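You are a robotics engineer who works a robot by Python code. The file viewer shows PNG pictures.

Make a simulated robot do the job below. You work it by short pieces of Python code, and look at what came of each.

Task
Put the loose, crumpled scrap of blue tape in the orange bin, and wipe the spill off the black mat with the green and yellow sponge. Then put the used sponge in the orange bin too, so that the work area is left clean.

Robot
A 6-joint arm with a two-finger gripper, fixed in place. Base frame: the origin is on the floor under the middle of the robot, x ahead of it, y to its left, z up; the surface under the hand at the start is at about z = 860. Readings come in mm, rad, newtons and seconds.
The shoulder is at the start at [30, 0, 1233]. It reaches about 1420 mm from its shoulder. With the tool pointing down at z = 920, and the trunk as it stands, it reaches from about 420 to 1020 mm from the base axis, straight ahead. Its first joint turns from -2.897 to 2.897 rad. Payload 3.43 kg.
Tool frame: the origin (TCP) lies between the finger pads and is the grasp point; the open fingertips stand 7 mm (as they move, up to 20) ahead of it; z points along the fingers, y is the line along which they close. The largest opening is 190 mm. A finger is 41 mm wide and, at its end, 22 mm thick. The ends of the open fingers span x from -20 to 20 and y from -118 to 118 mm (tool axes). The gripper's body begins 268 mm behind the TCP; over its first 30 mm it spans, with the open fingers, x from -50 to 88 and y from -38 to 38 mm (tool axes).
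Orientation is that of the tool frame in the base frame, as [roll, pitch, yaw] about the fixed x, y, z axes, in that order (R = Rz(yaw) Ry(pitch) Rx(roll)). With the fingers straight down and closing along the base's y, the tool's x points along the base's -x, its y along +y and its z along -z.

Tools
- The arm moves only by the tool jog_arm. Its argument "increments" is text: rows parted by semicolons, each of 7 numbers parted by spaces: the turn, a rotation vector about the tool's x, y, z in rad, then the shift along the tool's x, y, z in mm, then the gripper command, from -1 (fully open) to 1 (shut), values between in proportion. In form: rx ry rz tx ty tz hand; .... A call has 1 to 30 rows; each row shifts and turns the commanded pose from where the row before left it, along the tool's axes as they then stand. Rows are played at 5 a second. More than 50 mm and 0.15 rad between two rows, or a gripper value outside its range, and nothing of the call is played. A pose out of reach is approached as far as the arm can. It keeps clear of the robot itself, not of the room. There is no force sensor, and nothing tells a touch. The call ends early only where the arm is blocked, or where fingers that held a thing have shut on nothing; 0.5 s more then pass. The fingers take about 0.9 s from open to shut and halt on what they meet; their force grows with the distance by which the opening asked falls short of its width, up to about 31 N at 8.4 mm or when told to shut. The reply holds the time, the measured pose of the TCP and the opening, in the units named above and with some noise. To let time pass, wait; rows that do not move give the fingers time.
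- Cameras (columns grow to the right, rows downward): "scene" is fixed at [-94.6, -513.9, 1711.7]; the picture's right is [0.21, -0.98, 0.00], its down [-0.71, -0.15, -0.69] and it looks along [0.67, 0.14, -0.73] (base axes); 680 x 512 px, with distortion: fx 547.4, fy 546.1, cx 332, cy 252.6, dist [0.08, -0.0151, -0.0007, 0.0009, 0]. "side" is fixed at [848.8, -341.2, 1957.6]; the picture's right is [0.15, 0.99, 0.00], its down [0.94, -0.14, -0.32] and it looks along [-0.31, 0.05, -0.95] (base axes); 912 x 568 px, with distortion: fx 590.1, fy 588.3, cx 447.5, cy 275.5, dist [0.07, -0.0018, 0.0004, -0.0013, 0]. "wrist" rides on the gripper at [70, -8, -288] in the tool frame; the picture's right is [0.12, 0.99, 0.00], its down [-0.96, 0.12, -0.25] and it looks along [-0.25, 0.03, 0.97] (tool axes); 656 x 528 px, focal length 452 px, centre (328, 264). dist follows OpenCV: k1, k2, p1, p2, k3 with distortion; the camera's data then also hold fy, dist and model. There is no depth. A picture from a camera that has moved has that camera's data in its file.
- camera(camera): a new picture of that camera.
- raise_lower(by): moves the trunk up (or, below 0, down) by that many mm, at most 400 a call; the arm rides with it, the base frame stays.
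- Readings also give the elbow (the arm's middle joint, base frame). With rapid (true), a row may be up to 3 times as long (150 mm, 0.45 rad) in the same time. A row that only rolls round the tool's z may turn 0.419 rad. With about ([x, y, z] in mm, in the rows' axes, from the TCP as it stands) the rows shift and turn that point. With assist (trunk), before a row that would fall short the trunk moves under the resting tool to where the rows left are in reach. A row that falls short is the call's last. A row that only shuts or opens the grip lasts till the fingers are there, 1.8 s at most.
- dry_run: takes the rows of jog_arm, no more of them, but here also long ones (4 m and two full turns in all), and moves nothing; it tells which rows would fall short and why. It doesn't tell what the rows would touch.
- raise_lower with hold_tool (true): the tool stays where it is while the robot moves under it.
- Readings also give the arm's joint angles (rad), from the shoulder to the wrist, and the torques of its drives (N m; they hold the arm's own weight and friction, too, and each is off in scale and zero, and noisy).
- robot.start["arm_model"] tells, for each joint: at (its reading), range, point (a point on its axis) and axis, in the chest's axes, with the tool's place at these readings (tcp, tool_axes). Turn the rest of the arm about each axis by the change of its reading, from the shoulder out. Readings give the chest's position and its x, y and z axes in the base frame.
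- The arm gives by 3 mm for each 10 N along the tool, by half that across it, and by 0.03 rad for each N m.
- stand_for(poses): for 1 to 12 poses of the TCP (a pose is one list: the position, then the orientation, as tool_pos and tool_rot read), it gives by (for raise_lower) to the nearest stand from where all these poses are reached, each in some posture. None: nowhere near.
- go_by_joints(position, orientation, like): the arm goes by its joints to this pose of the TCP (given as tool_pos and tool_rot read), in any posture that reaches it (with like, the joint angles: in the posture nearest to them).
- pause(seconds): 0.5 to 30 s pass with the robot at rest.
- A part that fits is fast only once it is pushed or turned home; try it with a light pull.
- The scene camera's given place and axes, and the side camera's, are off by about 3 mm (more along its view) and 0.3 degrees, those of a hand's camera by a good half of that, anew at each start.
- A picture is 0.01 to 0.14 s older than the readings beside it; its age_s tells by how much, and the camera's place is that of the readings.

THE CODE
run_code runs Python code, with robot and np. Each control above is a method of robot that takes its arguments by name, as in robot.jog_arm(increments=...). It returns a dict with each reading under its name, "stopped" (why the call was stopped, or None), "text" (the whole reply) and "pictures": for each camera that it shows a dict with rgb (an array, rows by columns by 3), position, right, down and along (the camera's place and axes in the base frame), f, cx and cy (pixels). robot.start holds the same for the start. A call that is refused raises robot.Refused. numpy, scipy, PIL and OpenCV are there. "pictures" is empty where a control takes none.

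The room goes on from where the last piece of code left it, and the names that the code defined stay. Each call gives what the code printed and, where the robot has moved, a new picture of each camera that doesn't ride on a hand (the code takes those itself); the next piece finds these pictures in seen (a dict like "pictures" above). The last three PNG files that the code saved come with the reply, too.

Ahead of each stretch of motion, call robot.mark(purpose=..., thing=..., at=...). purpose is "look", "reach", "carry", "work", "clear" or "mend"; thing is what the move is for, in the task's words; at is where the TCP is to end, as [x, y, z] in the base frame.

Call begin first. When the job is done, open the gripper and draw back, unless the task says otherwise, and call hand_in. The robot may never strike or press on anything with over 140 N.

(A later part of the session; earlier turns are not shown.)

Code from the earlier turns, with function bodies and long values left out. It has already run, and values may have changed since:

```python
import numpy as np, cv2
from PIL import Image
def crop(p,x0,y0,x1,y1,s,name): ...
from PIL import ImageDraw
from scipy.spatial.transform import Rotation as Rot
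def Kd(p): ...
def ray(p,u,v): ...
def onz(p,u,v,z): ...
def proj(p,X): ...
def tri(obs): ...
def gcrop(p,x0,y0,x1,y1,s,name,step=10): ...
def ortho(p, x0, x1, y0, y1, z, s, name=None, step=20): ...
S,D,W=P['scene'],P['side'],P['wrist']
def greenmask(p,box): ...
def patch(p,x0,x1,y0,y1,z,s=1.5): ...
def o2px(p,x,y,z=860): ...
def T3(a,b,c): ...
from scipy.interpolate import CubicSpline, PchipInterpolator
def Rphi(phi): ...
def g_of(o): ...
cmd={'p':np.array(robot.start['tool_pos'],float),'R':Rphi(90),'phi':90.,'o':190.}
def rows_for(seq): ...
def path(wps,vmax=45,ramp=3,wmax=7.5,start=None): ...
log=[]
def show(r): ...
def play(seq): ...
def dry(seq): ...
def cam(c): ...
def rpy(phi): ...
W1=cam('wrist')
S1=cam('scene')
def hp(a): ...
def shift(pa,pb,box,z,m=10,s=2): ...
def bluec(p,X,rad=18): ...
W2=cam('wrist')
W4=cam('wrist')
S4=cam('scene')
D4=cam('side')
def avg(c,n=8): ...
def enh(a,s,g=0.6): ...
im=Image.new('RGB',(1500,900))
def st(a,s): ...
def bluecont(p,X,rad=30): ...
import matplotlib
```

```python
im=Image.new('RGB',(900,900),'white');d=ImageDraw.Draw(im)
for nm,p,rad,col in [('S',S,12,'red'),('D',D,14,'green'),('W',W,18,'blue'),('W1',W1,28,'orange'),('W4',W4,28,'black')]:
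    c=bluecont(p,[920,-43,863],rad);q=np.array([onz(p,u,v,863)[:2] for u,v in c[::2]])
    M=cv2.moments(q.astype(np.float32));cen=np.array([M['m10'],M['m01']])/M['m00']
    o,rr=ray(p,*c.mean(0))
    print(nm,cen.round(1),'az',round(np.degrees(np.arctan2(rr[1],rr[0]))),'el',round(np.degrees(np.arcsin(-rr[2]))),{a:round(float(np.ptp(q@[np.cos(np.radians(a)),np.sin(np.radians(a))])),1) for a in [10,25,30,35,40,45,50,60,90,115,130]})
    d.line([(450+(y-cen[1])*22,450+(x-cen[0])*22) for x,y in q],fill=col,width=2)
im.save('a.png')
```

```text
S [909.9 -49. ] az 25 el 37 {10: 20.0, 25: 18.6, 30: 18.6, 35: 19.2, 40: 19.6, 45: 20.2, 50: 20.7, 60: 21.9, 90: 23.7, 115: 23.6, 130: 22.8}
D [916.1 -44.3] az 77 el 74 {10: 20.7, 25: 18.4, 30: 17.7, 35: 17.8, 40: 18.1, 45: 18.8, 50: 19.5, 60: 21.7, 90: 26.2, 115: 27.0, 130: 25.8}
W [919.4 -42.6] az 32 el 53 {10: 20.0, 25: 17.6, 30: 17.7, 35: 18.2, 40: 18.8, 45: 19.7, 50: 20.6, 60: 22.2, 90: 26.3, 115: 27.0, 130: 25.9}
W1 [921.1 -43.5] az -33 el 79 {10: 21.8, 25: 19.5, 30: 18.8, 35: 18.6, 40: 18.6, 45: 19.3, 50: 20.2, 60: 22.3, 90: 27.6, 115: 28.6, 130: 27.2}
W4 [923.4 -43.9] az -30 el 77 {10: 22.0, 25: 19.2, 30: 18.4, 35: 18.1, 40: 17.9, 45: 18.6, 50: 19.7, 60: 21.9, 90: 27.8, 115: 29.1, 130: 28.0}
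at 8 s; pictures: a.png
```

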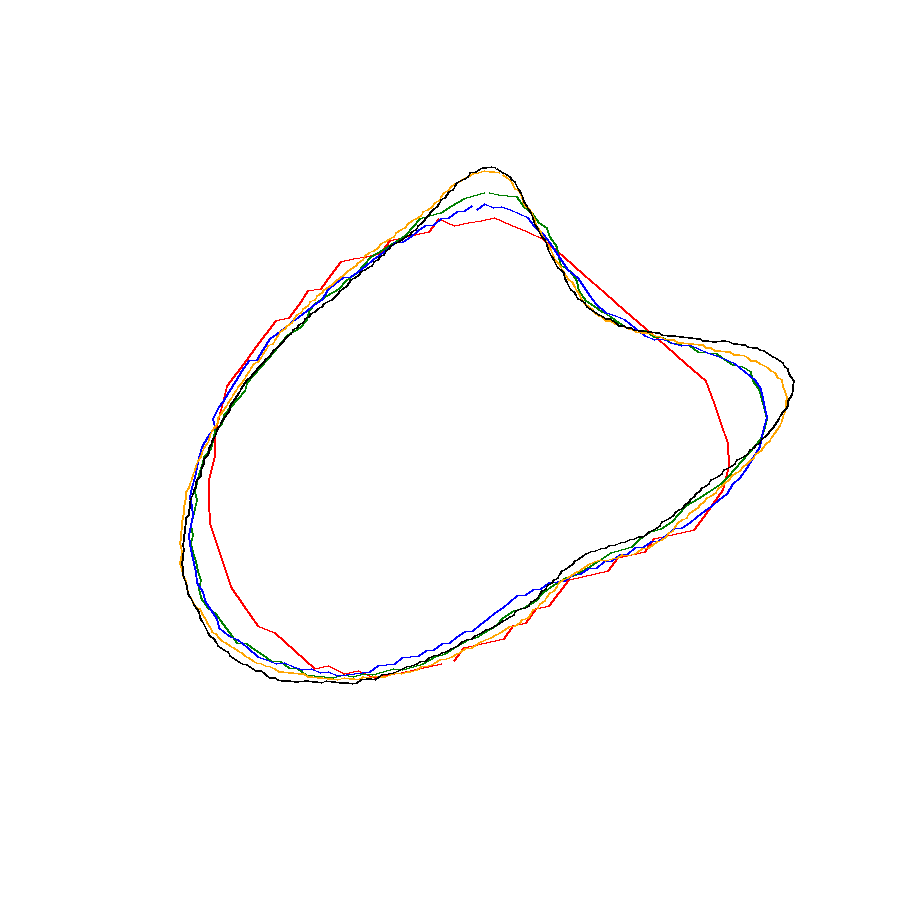

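```python
robot.mark(purpose='mend',thing='crumpled scrap of blue tape',at=[919,-43.5,879])
r=play([[919.3,-43.7,877.5,46,32],[919.6,-43.9,877.5,40,26],[919.8,-44,876,37,21],[919.8,-44,875,37,17],[919.8,-44,875,37,12.5]])
W5=cam('wrist')
crop(W5,260,200,400,310,9,'b.png')
```

```text
{'stopped': None, 't': 8.9, 'tool_pos': [919.5, -45.1, 884.7], 'tool_rot': [3.138, 0.002, 2.219], 'opening': 13.2, 'joint angles': [0.051, 1.005, 0.0, 1.148, 0.0, 0.984, 0.873], 'joint torques': [-0.48, -41.25, 3.62, -5.26, 0.1, -2.08, -0.2], 'chest position': [-0.3, 0.1, 1232.4]}
cmd [919.8 -44.  875. ] 37.0 12.5
at 9 s; pictures: scene, side, b.png
```

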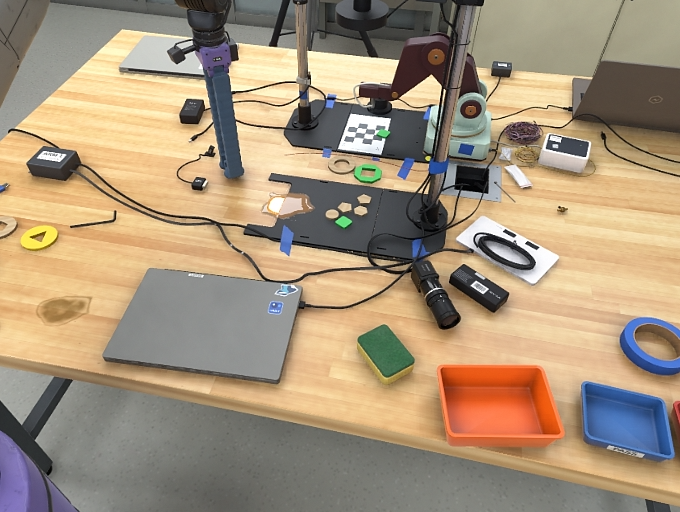

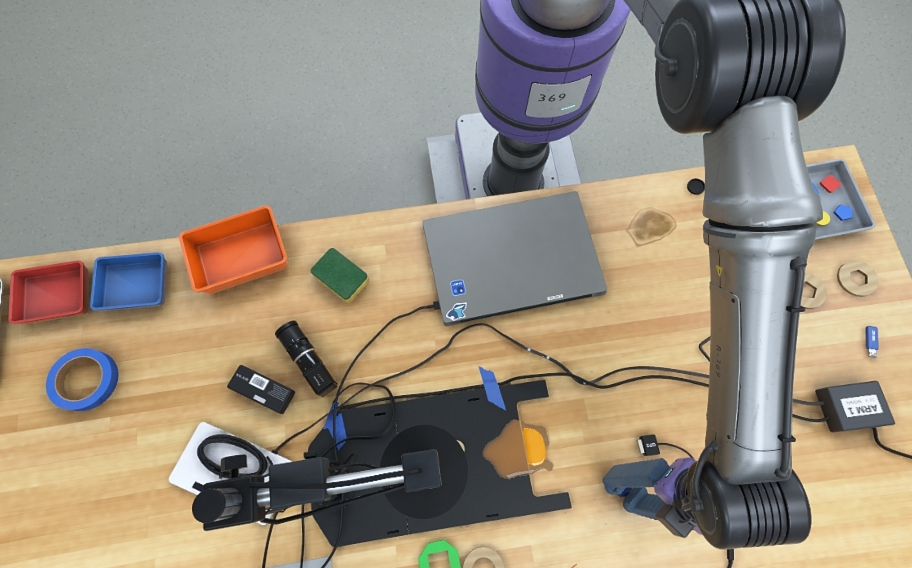

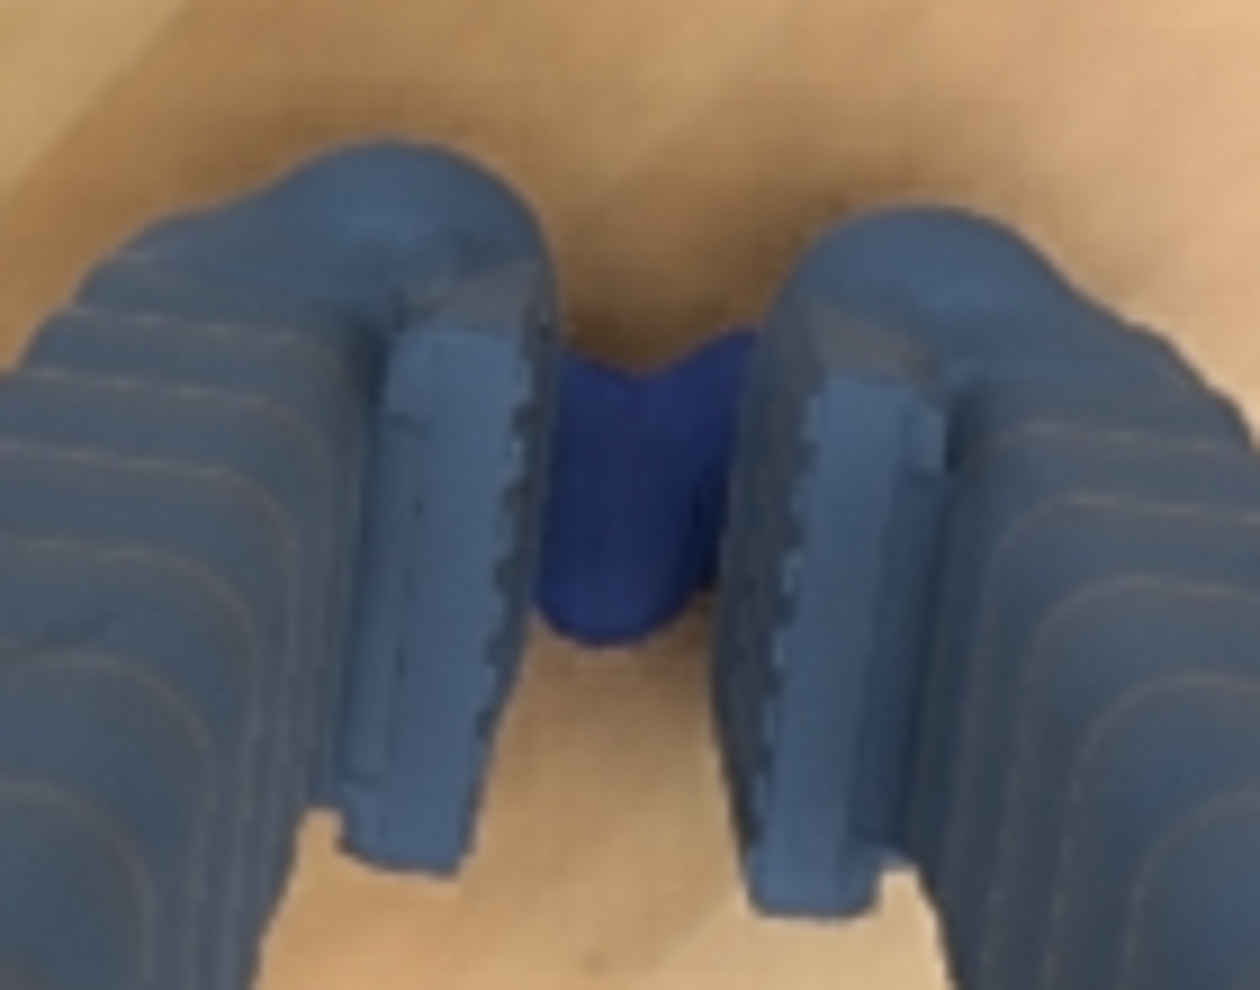

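```python
robot.mark(purpose='mend',thing='crumpled scrap of blue tape',at=[919.8,-44,881.5])
r=play([[919.8,-44,880,37,24],[919.8,-44,881,37,32]])
if 880.3<r['tool_pos'][2]<883:
    r=play([[919.8,-44,881,37,24],[919.8,-44,881,37,18],[919.8,-44,881,37,12.5]])
W6=cam('wrist')
crop(W6,260,200,400,310,9,'b.png')
```

```text
{'stopped': None, 't': 9.7, 'tool_pos': [917.8, -45.3, 882.2], 'tool_rot': [-3.138, -0.003, 2.219], 'opening': 32.5, 'joint angles': [0.049, 1.009, 0.0, 1.143, -0.002, 0.991, 0.874], 'joint torques': [-0.68, -61.01, 3.57, -13.09, -0.27, -1.21, -0.25], 'chest position': [1.7, 0.1, 1231.7]}
cmd [919.8 -44.  881. ] 37.0 32.0
{'stopped': None, 't': 11.1, 'tool_pos': [918.1, -45.7, 885.0], 'tool_rot': [3.14, 0.001, 2.219], 'opening': 12.0, 'joint angles': [0.051, 1.002, 0.0, 1.152, 0.0, 0.984, 0.871], 'joint torques': [1.2, -52.25, 3.47, -8.99, -0.17, -1.45, -0.21], 'chest position': [0.9, -0.5, 1231.2]}
cmd [919.8 -44.  881. ] 37.0 12.5
at 11 s; pictures: scene, side, b.png
```

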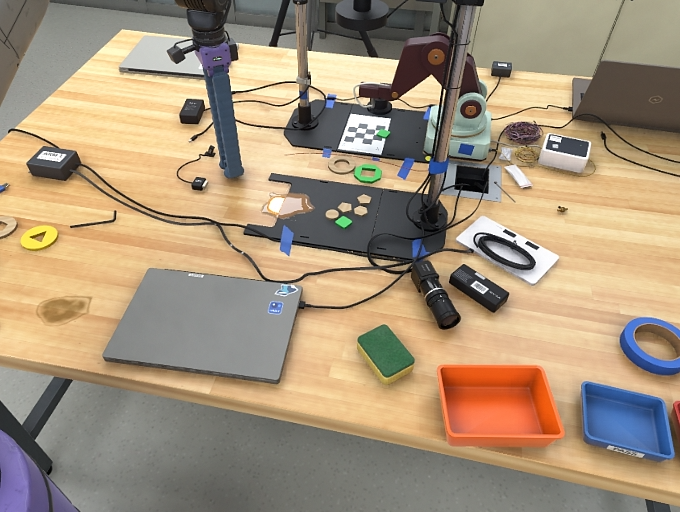

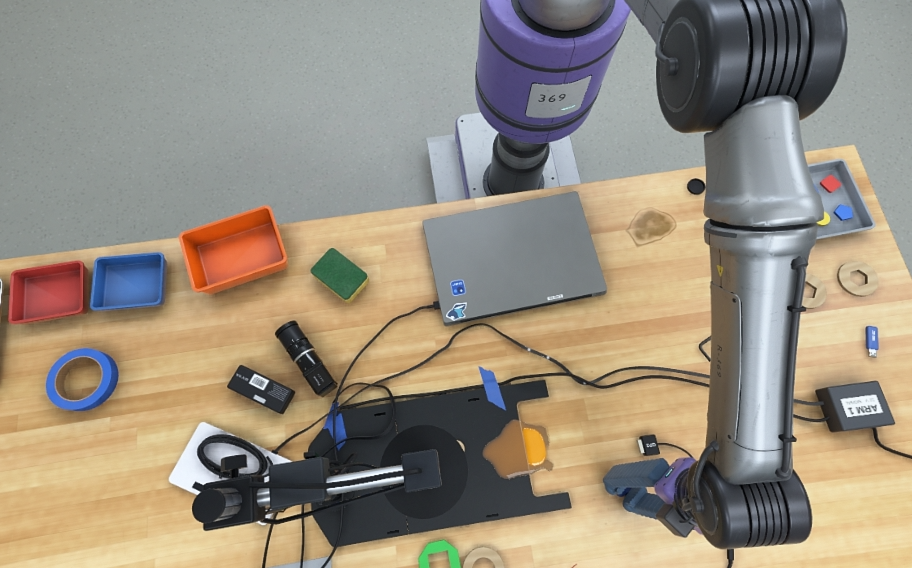

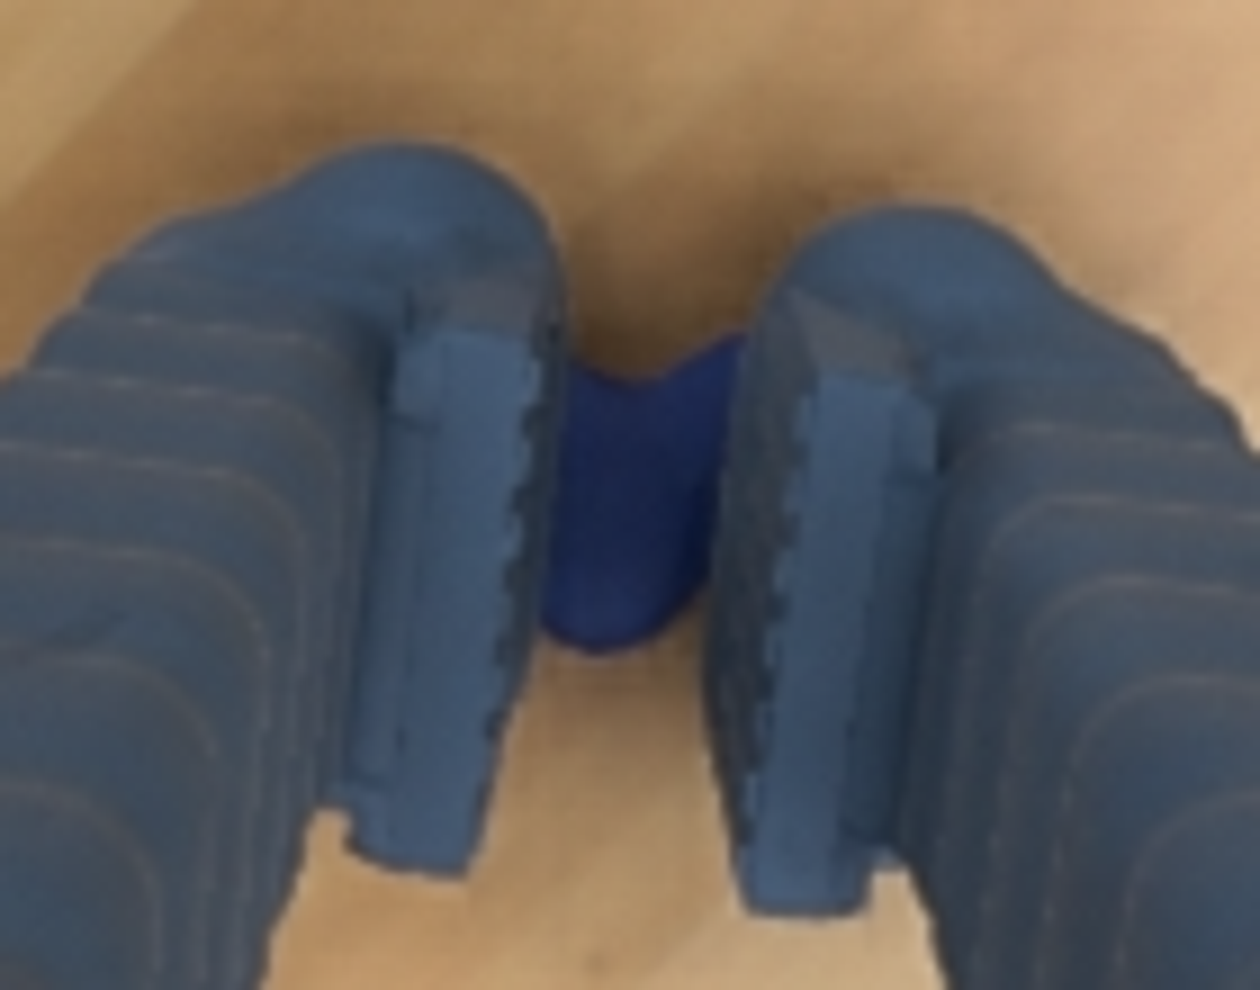

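```python
robot.mark(purpose='mend',thing='crumpled scrap of blue tape',at=[919.8,-44,897])
r=play([[919.8,-44,z,37,12.5] for z in (883,885,887,891,897)])
W7=cam('wrist');S7=cam('scene')
crop(W7,260,200,400,310,9,'b.png')
gcrop(S7,190,130,280,200,10,'a.png')
```

```text
{'stopped': None, 't': 12.5, 'tool_pos': [919.5, -45.3, 898.6], 'tool_rot': [3.138, 0.003, 2.219], 'opening': 11.1, 'joint angles': [0.051, 0.988, 0.0, 1.15, 0.0, 0.998, 0.873], 'joint torques': [0.72, -60.88, 3.8, -13.42, -0.22, -0.91, -0.35], 'chest position': [2.0, 1.6, 1231.9]}
cmd [919.8 -44.  897. ] 37.0 12.5
at 13 s; pictures: scene, side, b.png, a.png
```

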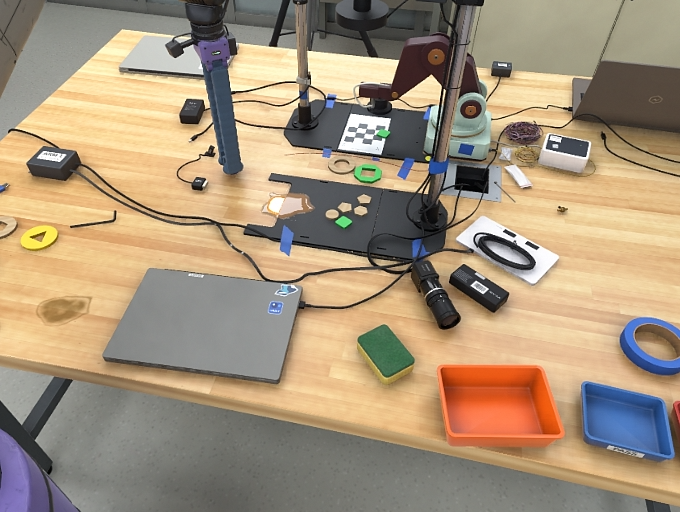

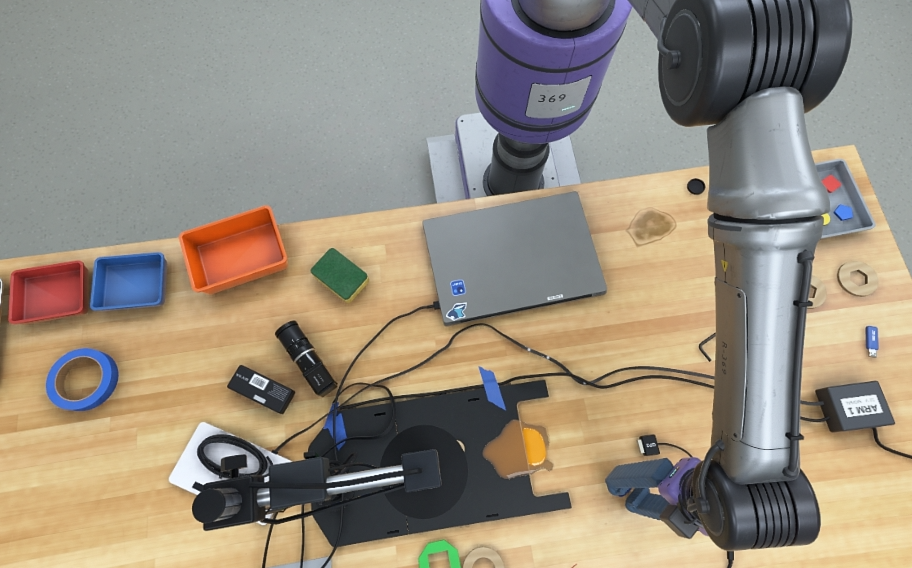

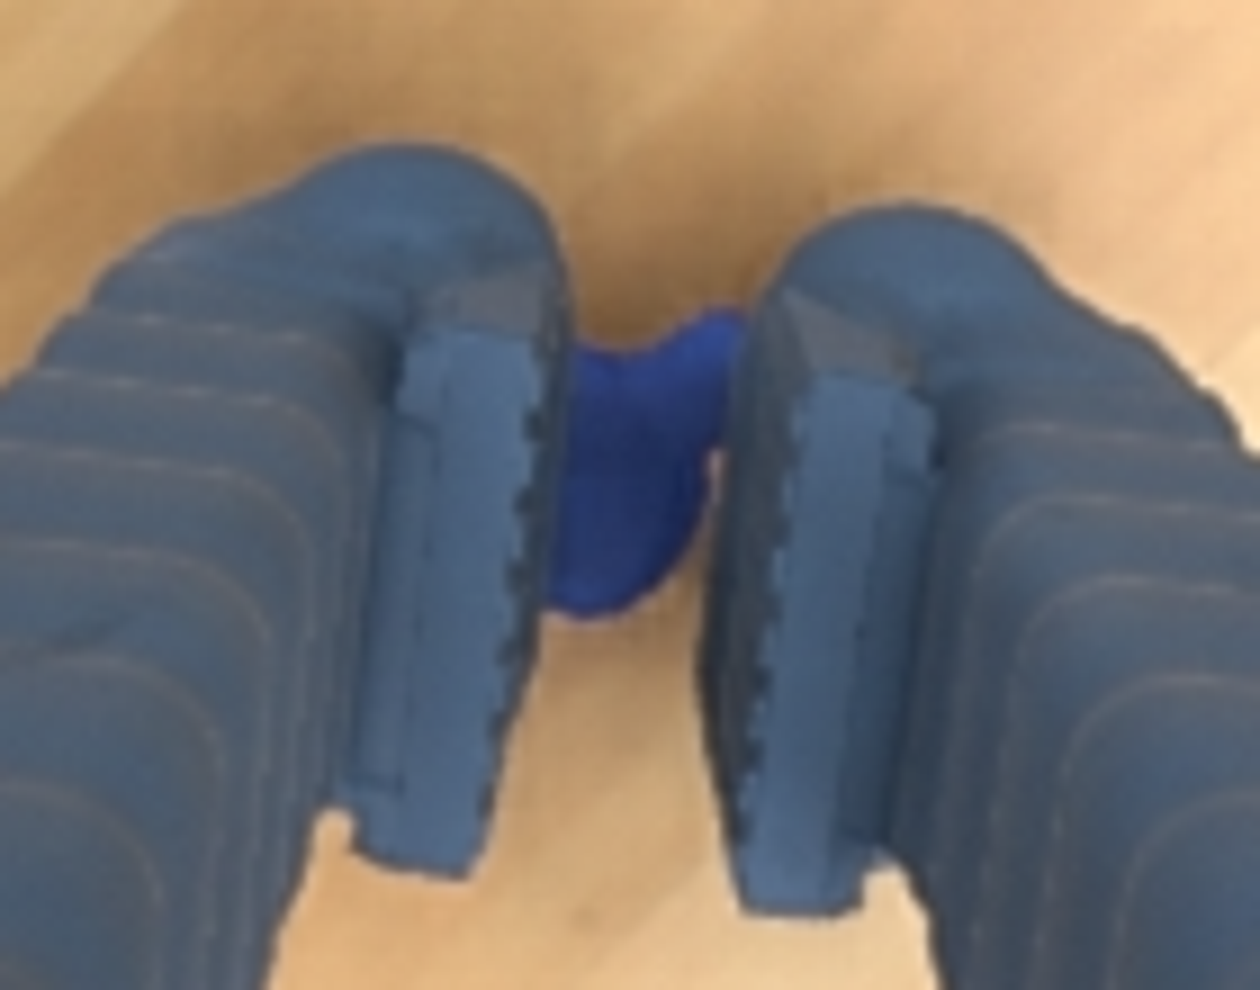

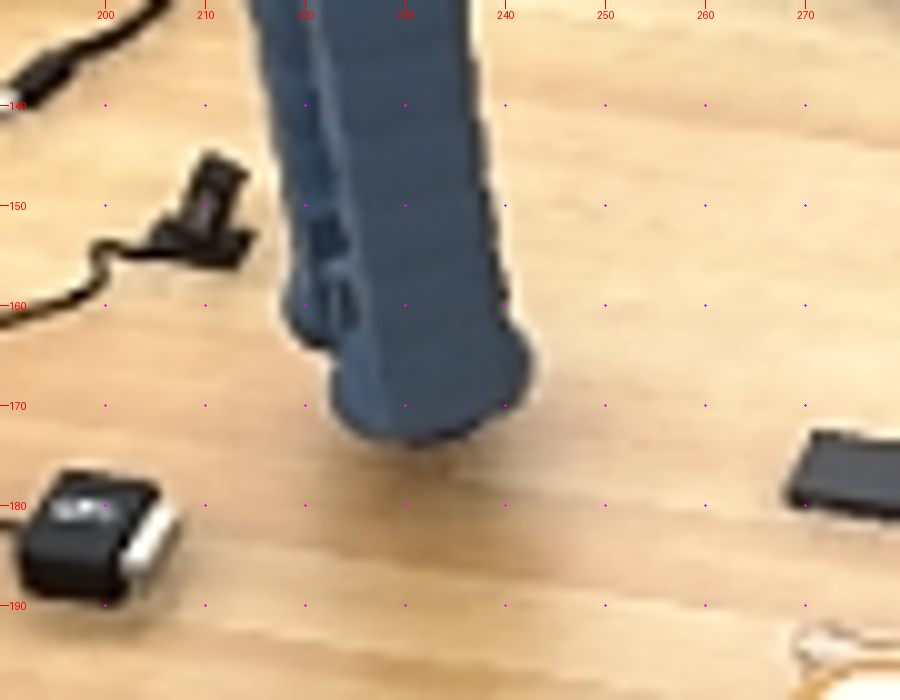

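```python
im=Image.new('RGB',(1500,1000))
for i,(nm,p) in enumerate([('W1',W1),('W2',W2),('W4',W4),('W5',W5),('W6',W6),('W7',W7)]):
    ds=[shift(W4,p,b,858,m=6) for b in [(780,845,-115,-60),(950,1000,-110,-65)]]
    dd=np.mean([q[0] for q in ds],0);print(nm,[(q[0].round(1),round(q[1],2)) for q in ds])
    a=patch(p,897+dd[0],947+dd[0]-.01,-68+dd[1],-18+dd[1]-.01,862.5,10)
    t=Image.fromarray((255*(a/255.)**.7).astype(np.uint8));d=ImageDraw.Draw(t)
    c=bluecont(W4,[920,-43,863],28);q=np.array([onz(W4,u,v,862.5)[:2] for u,v in c[::2]])
    d.line([((y+68)*10,(x-897)*10) for x,y in q],fill='red');d.text((5,5),nm,fill='red')
    im.paste(t,((i%3)*500,(i//3)*500))
im.save('a.png')
```

```text
W1 [(array([0.5, 0.9]), np.float32(0.99)), (array([0.3, 1.1]), np.float32(0.95))]
W2 [(array([-2. , -1.1]), np.float32(0.99)), (array([-1.9, -1.1]), np.float32(0.96))]
W4 [(array([-0., -0.]), np.float32(1.0)), (array([-0.,  0.]), np.float32(1.0))]
W5 [(array([ 0.1, -0.2]), np.float32(0.99)), (array([-0.3, -4.6]), np.float32(0.37))]
W6 [(array([1.1, 0.3]), np.float32(0.99)), (array([ 0.8, -4.9]), np.float32(0.36))]
W7 [(array([-1. , -0.1]), np.float32(0.99)), (array([-1.1, -5.7]), np.float32(0.36))]
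at 13 s; pictures: a.png
```

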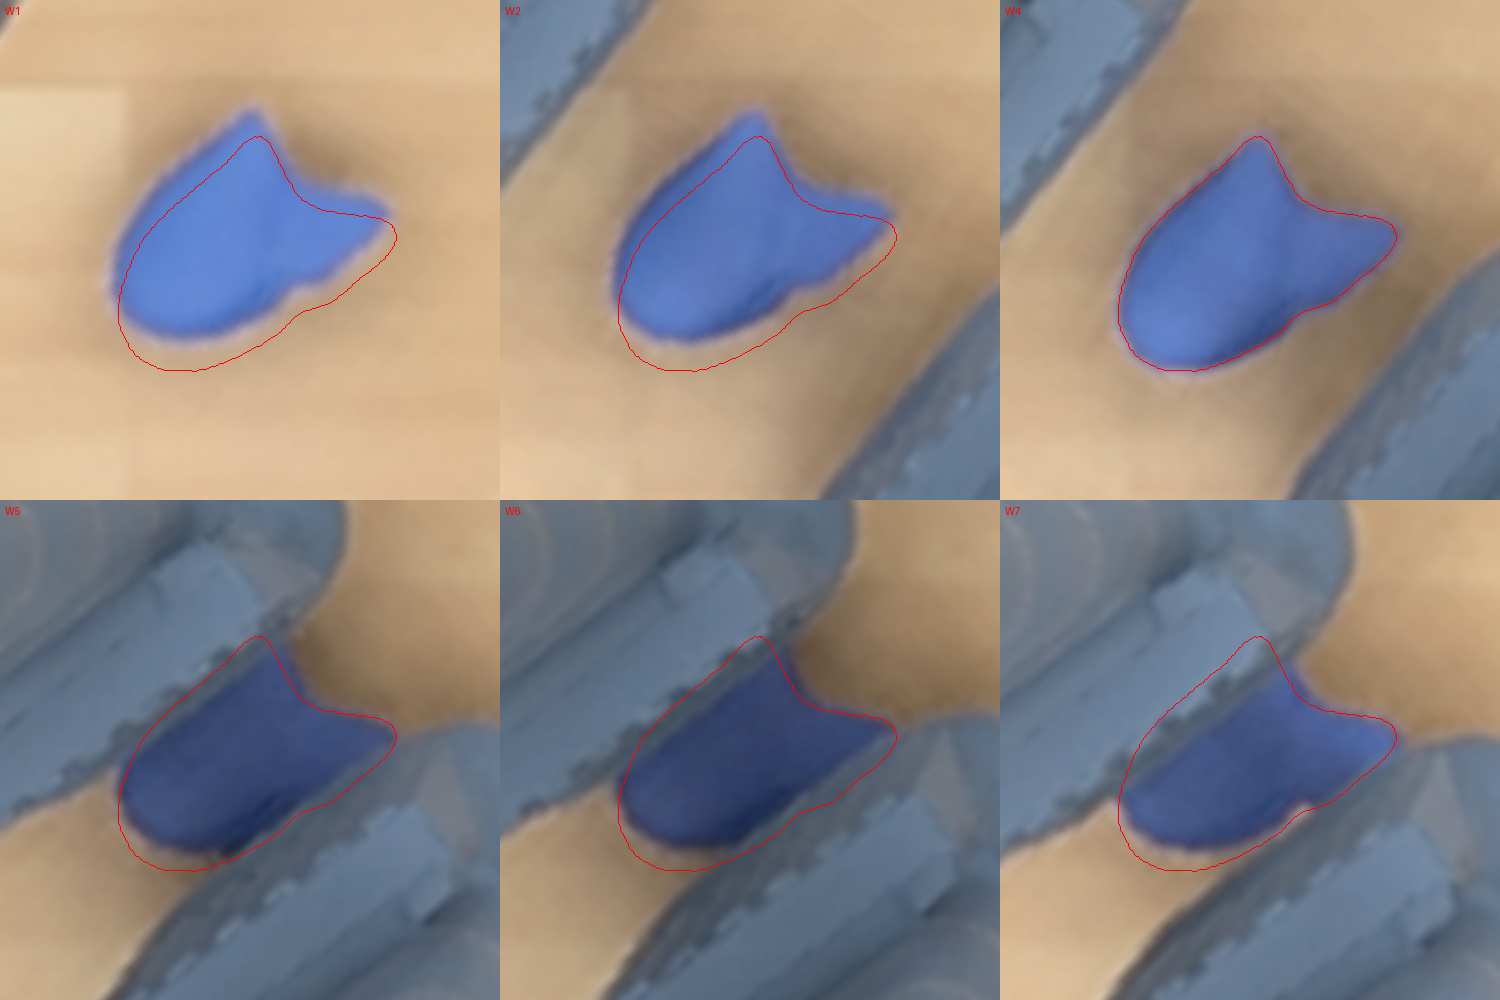

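```python
im=Image.new('RGB',(1500,1000))
for i,(nm,p,rad) in enumerate([('S',S,12),('S1',S1,12),('D',D,14),('W',W,18),('W1',W1,28),('W2',W2,28)]):
    u,v=bluec(S if nm=='S1' else p,[920,-43,862],rad);c=onz(p,u,v,859)
    a=patch(p,c[0]-25,c[0]+24.99,c[1]-25,c[1]+24.99,859,10)
    f=a.astype(float);q=f[...,2]-f[...,0]
    yy,xx=np.mgrid[:500,:500];rr=np.hypot(yy-250,xx-250)
    bg=np.median(q[(rr>190)&(rr<230)]);fg=np.median(q[rr<45])
    al=(q-bg)/(fg-bg)
    print(nm,c.round(1),'area',round(al[rr<190].sum()/100),round((al[rr<190]>.5).sum()/100),bg,fg)
    t=Image.fromarray(np.clip((f-np.median(f,axis=(0,1)))*2.5+150,0,255).astype(np.uint8));d=ImageDraw.Draw(t);d.text((5,5),nm,fill='red');d.line([245,250,255,250],fill='red');d.line([250,245,250,255],fill='red')
    im.paste(t,((i%3)*500,(i//3)*500))
im.save('a.png')
S7a=avg('scene');D7a=avg('side')
im=Image.new('RGB',(1500,1000));im.paste(enh(S7a['rgb'][0:190,150:270],5,.7),(0,0));im.paste(enh(D7a['rgb'][430:560,595:745],6,.7),(600,0));im.save('b.png')
```

```text
S [915.1 -46.3 859. ] area 390 339 -79.0 125.0
S1 [915.1 -46.3 859. ] area 392 339 -76.0 120.0
D [916.4 -43.3 859. ] area 374 355 -79.0 154.0
W [921.9 -40.9 859. ] area 373 347 -88.0 142.0
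W1 [921.8 -43.7 859. ] area 409 379 -88.0 130.0
W2 [919.4 -46.  859. ] area 420 383 -70.0 105.0
at 13 s; pictures: a.png, b.png
```

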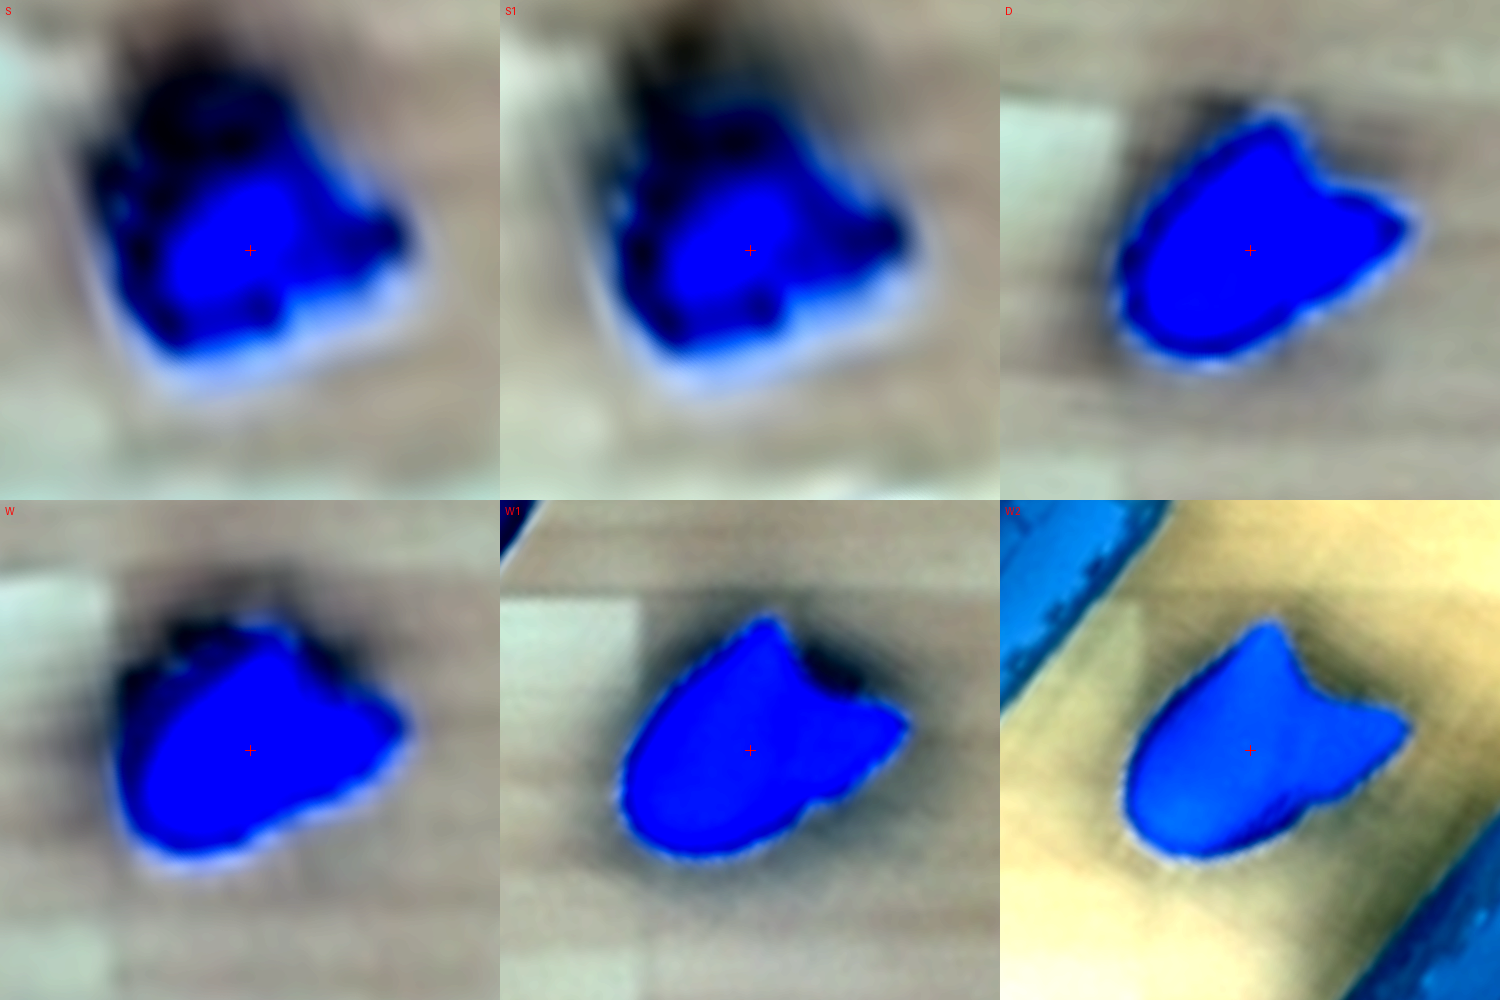

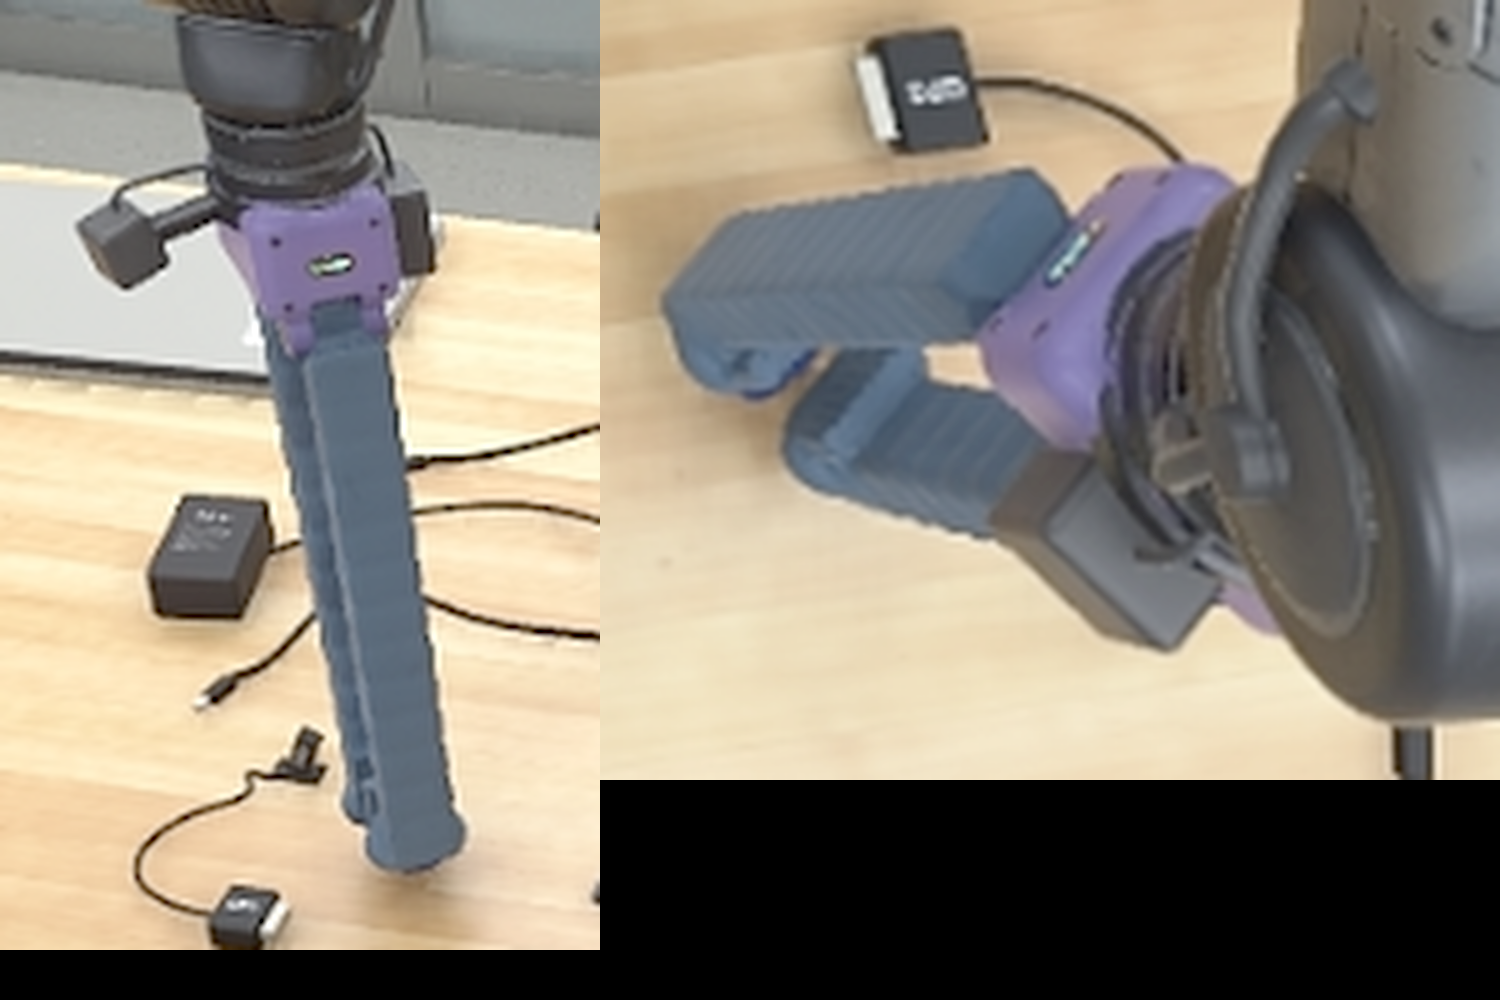

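```python
def Rpa(phi,al): return Rphi(phi)@Rot.from_rotvec([0,-np.radians(al),0]).as_matrix()
cmd['al']=0.
def rows_for(seq):
    p,R=cmd['p'].copy(),cmd['R'].copy();out=[]
    for q in seq:
        R2=Rpa(q[3],q[5] if len(q)>5 else 0); rv=Rot.from_matrix(R.T@R2).as_rotvec(); t=R.T@(np.array(q[:3])-p)
        out.append(' '.join(f'{v:.5f}' for v in rv)+' '+' '.join(f'{v:.3f}' for v in t)+f' {g_of(q[4]):.4f}')
        p,R=np.array(q[:3],float),R2
    return '; '.join(out)
def path(wps,vmax=45,ramp=3,wmax=7.8,start=None):
    st=[*cmd['p'],cmd['phi'],cmd['o'],cmd['al']] if start is None else list(start)
    A=np.array([(list(w)+[0])[:6] for w in [st]+list(wps)],float)
    met=lambda B:np.maximum(np.linalg.norm(np.diff(B[:,:3],axis=0),axis=1),np.hypot(np.diff(B[:,3]),np.diff(B[:,5]))*vmax/wmax)
    s=np.r_[0,np.cumsum(met(A))]
    F=PchipInterpolator(s,A,axis=0)(np.linspace(0,s[-1],600))
    L=np.r_[0,np.cumsum(met(F))]
    for n in range(1,200):
        w=np.minimum(1,np.minimum(np.arange(n)+.7,np.arange(n)[::-1]+.5)/ramp)
        if w.sum()*vmax>=L[-1]:break
    u=np.cumsum(w)/w.sum()*L[-1]
    return [np.array([np.interp(x,L,F[:,k]) for k in range(6)]) for x in u]
def play(seq):
    assert len(seq)<=30,len(seq)
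    r=robot.jog_arm(increments=rows_for(seq)); q=(list(seq[-1])+[0])[:6]
    cmd.update(p=np.array(q[:3],float),R=Rpa(q[3],q[5]),phi=float(q[3]),o=float(q[4]),al=float(q[5]))
    log.append(r); show(r); print('cmd',cmd['p'].round(1),cmd['phi'],cmd['o'],cmd['al'])
    if r['stopped']: print(r['text'])
    return r
R_=Rpa(39,68);print(R_.round(3))
for nm,q in [('cam corner',[100,0,-280]),('body',[45,0,-268]),('wrist',[0,0,-415])]: print(nm,(np.array([920,-44,886])+R_@q).round())
seq=path([[920,-44.5,903,38,42,20],[921,-45.5,897,39,42,68]]);dry(seq)
print(robot.stand_for(poses=[[921,-45.5,880,*Rot.from_matrix(R_).as_euler('xyz')]])['text'])
ortho(D,580,1000,-100,440,859,2,'a.png',40);ortho(S,580,1000,-100,440,859,2,'b.png',40)
```

```text
[[-0.236  0.777  0.583]
 [ 0.291  0.629 -0.721]
 [-0.927  0.    -0.375]]
cam corner [733. 187. 898.]
body [753. 162. 945.]
wrist [ 678.  255. 1041.]
12 every row is in reach
by: 0.0
at 13 s; pictures: scene, side, a.png, b.png
```

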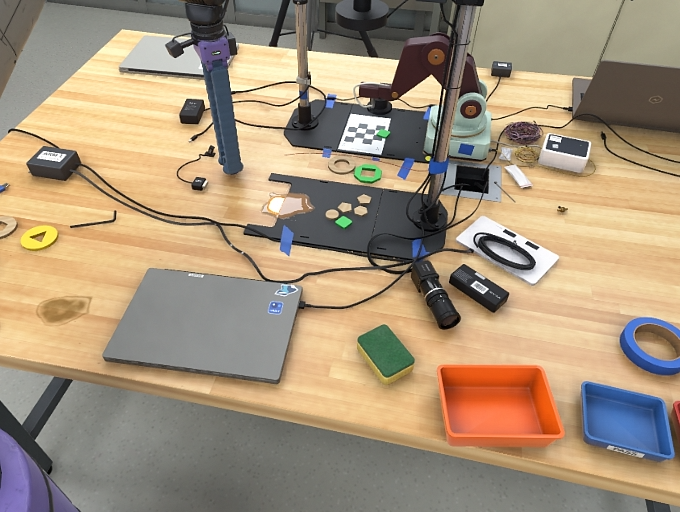

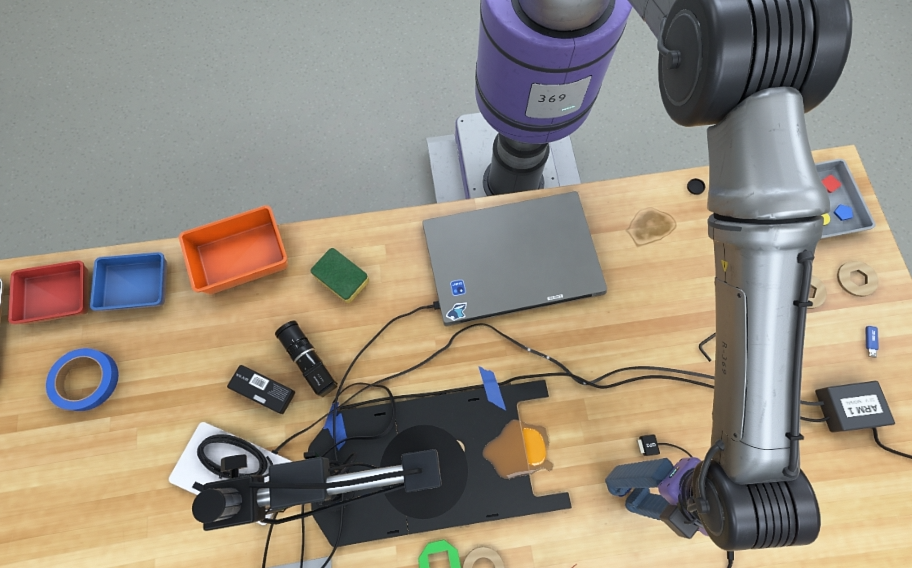

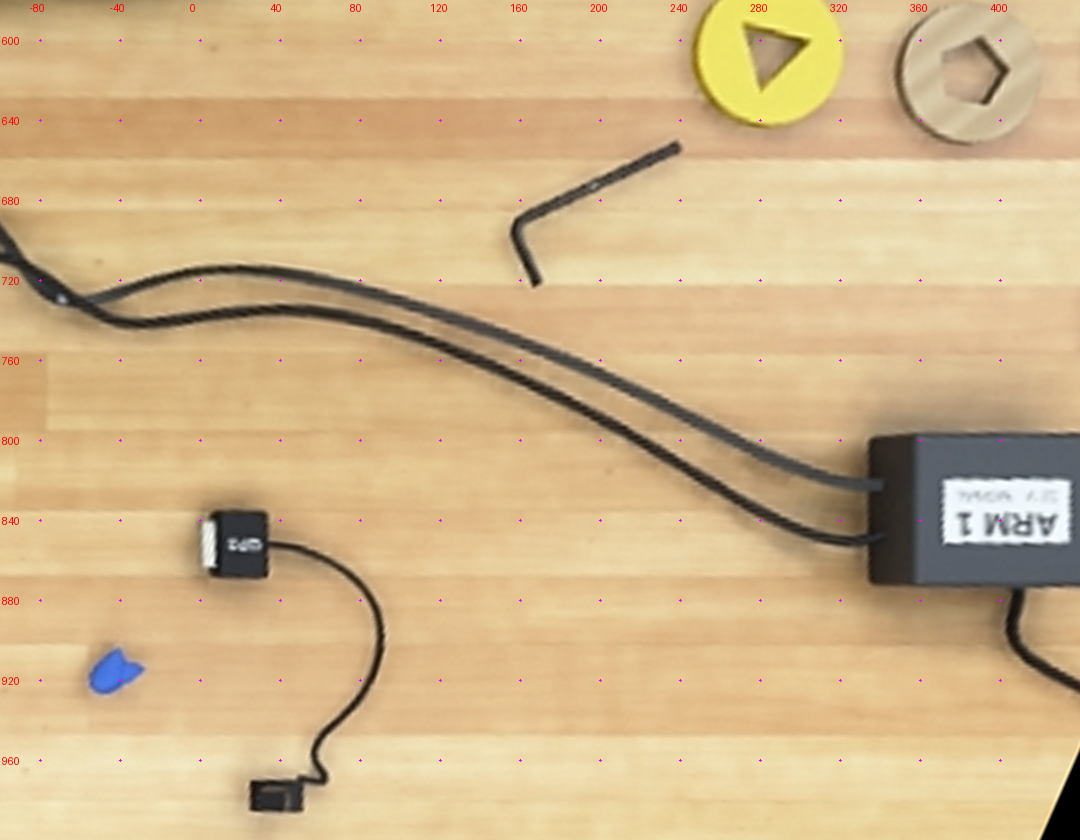

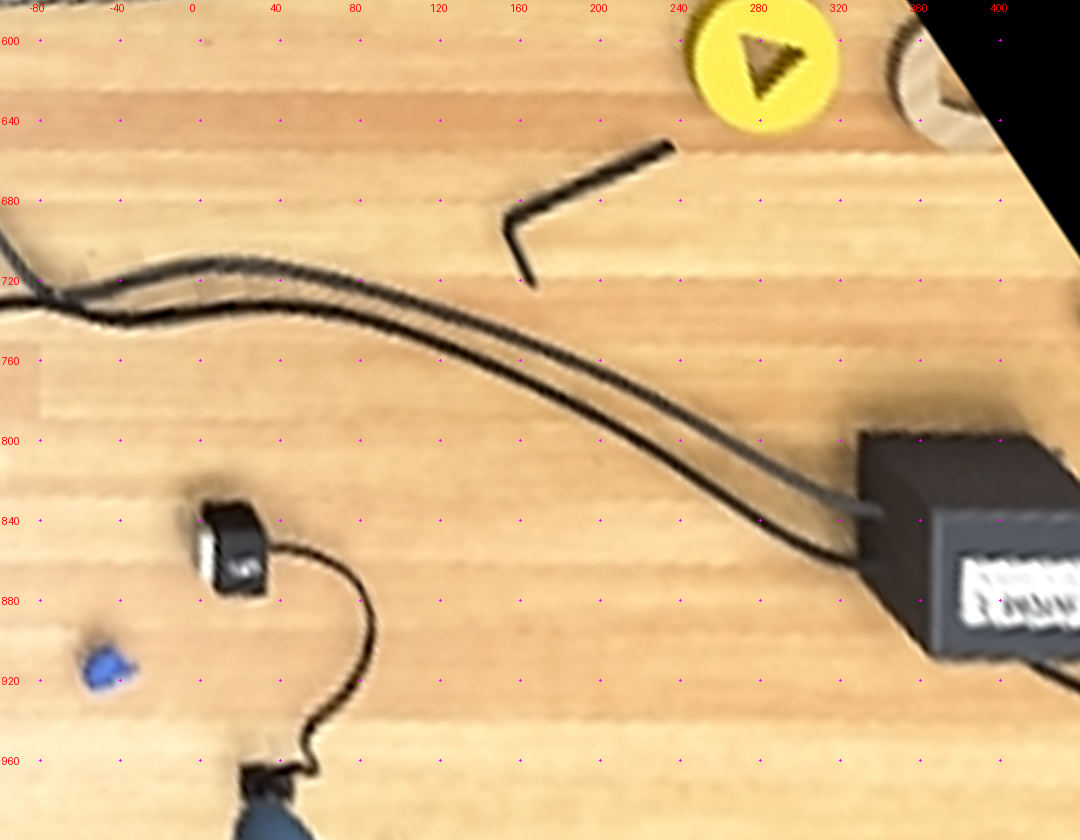

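```python
robot.mark(purpose='mend',thing='crumpled scrap of blue tape',at=[920.5,-45,886])
seq=path([[920,-44.3,901,38,42,20],[920.5,-45,892,39,42,67]])
r=play(seq)
W8=cam('wrist');S8=cam('scene');D8=cam('side')
crop(W8,240,170,420,320,7,'b.png')
im=Image.new('RGB',(1500,800));im.paste(enh(S8['rgb'][130:200,190:265],10,.8),(0,0));im.paste(enh(D8['rgb'][445:530,585:668],9,.8),(750,0));im.save('a.png')
```

```text
{'stopped': None, 't': 15.4, 'tool_pos': [920.0, -46.6, 892.7], 'tool_rot': [3.139, 1.169, 2.252], 'opening': 42.0, 'joint angles': [-0.368, 1.091, 0.0, 1.754, -1.751, 1.096, 2.827], 'joint torques': [-0.03, -55.27, 4.07, -7.21, -0.72, 0.74, -0.28], 'chest position': [1.8, 1.5, 1232.0]}
cmd [920.5 -45.  892. ] 38.99999999999999 42.0 66.99999999999999
at 15 s; pictures: scene, side, b.png, a.png
```

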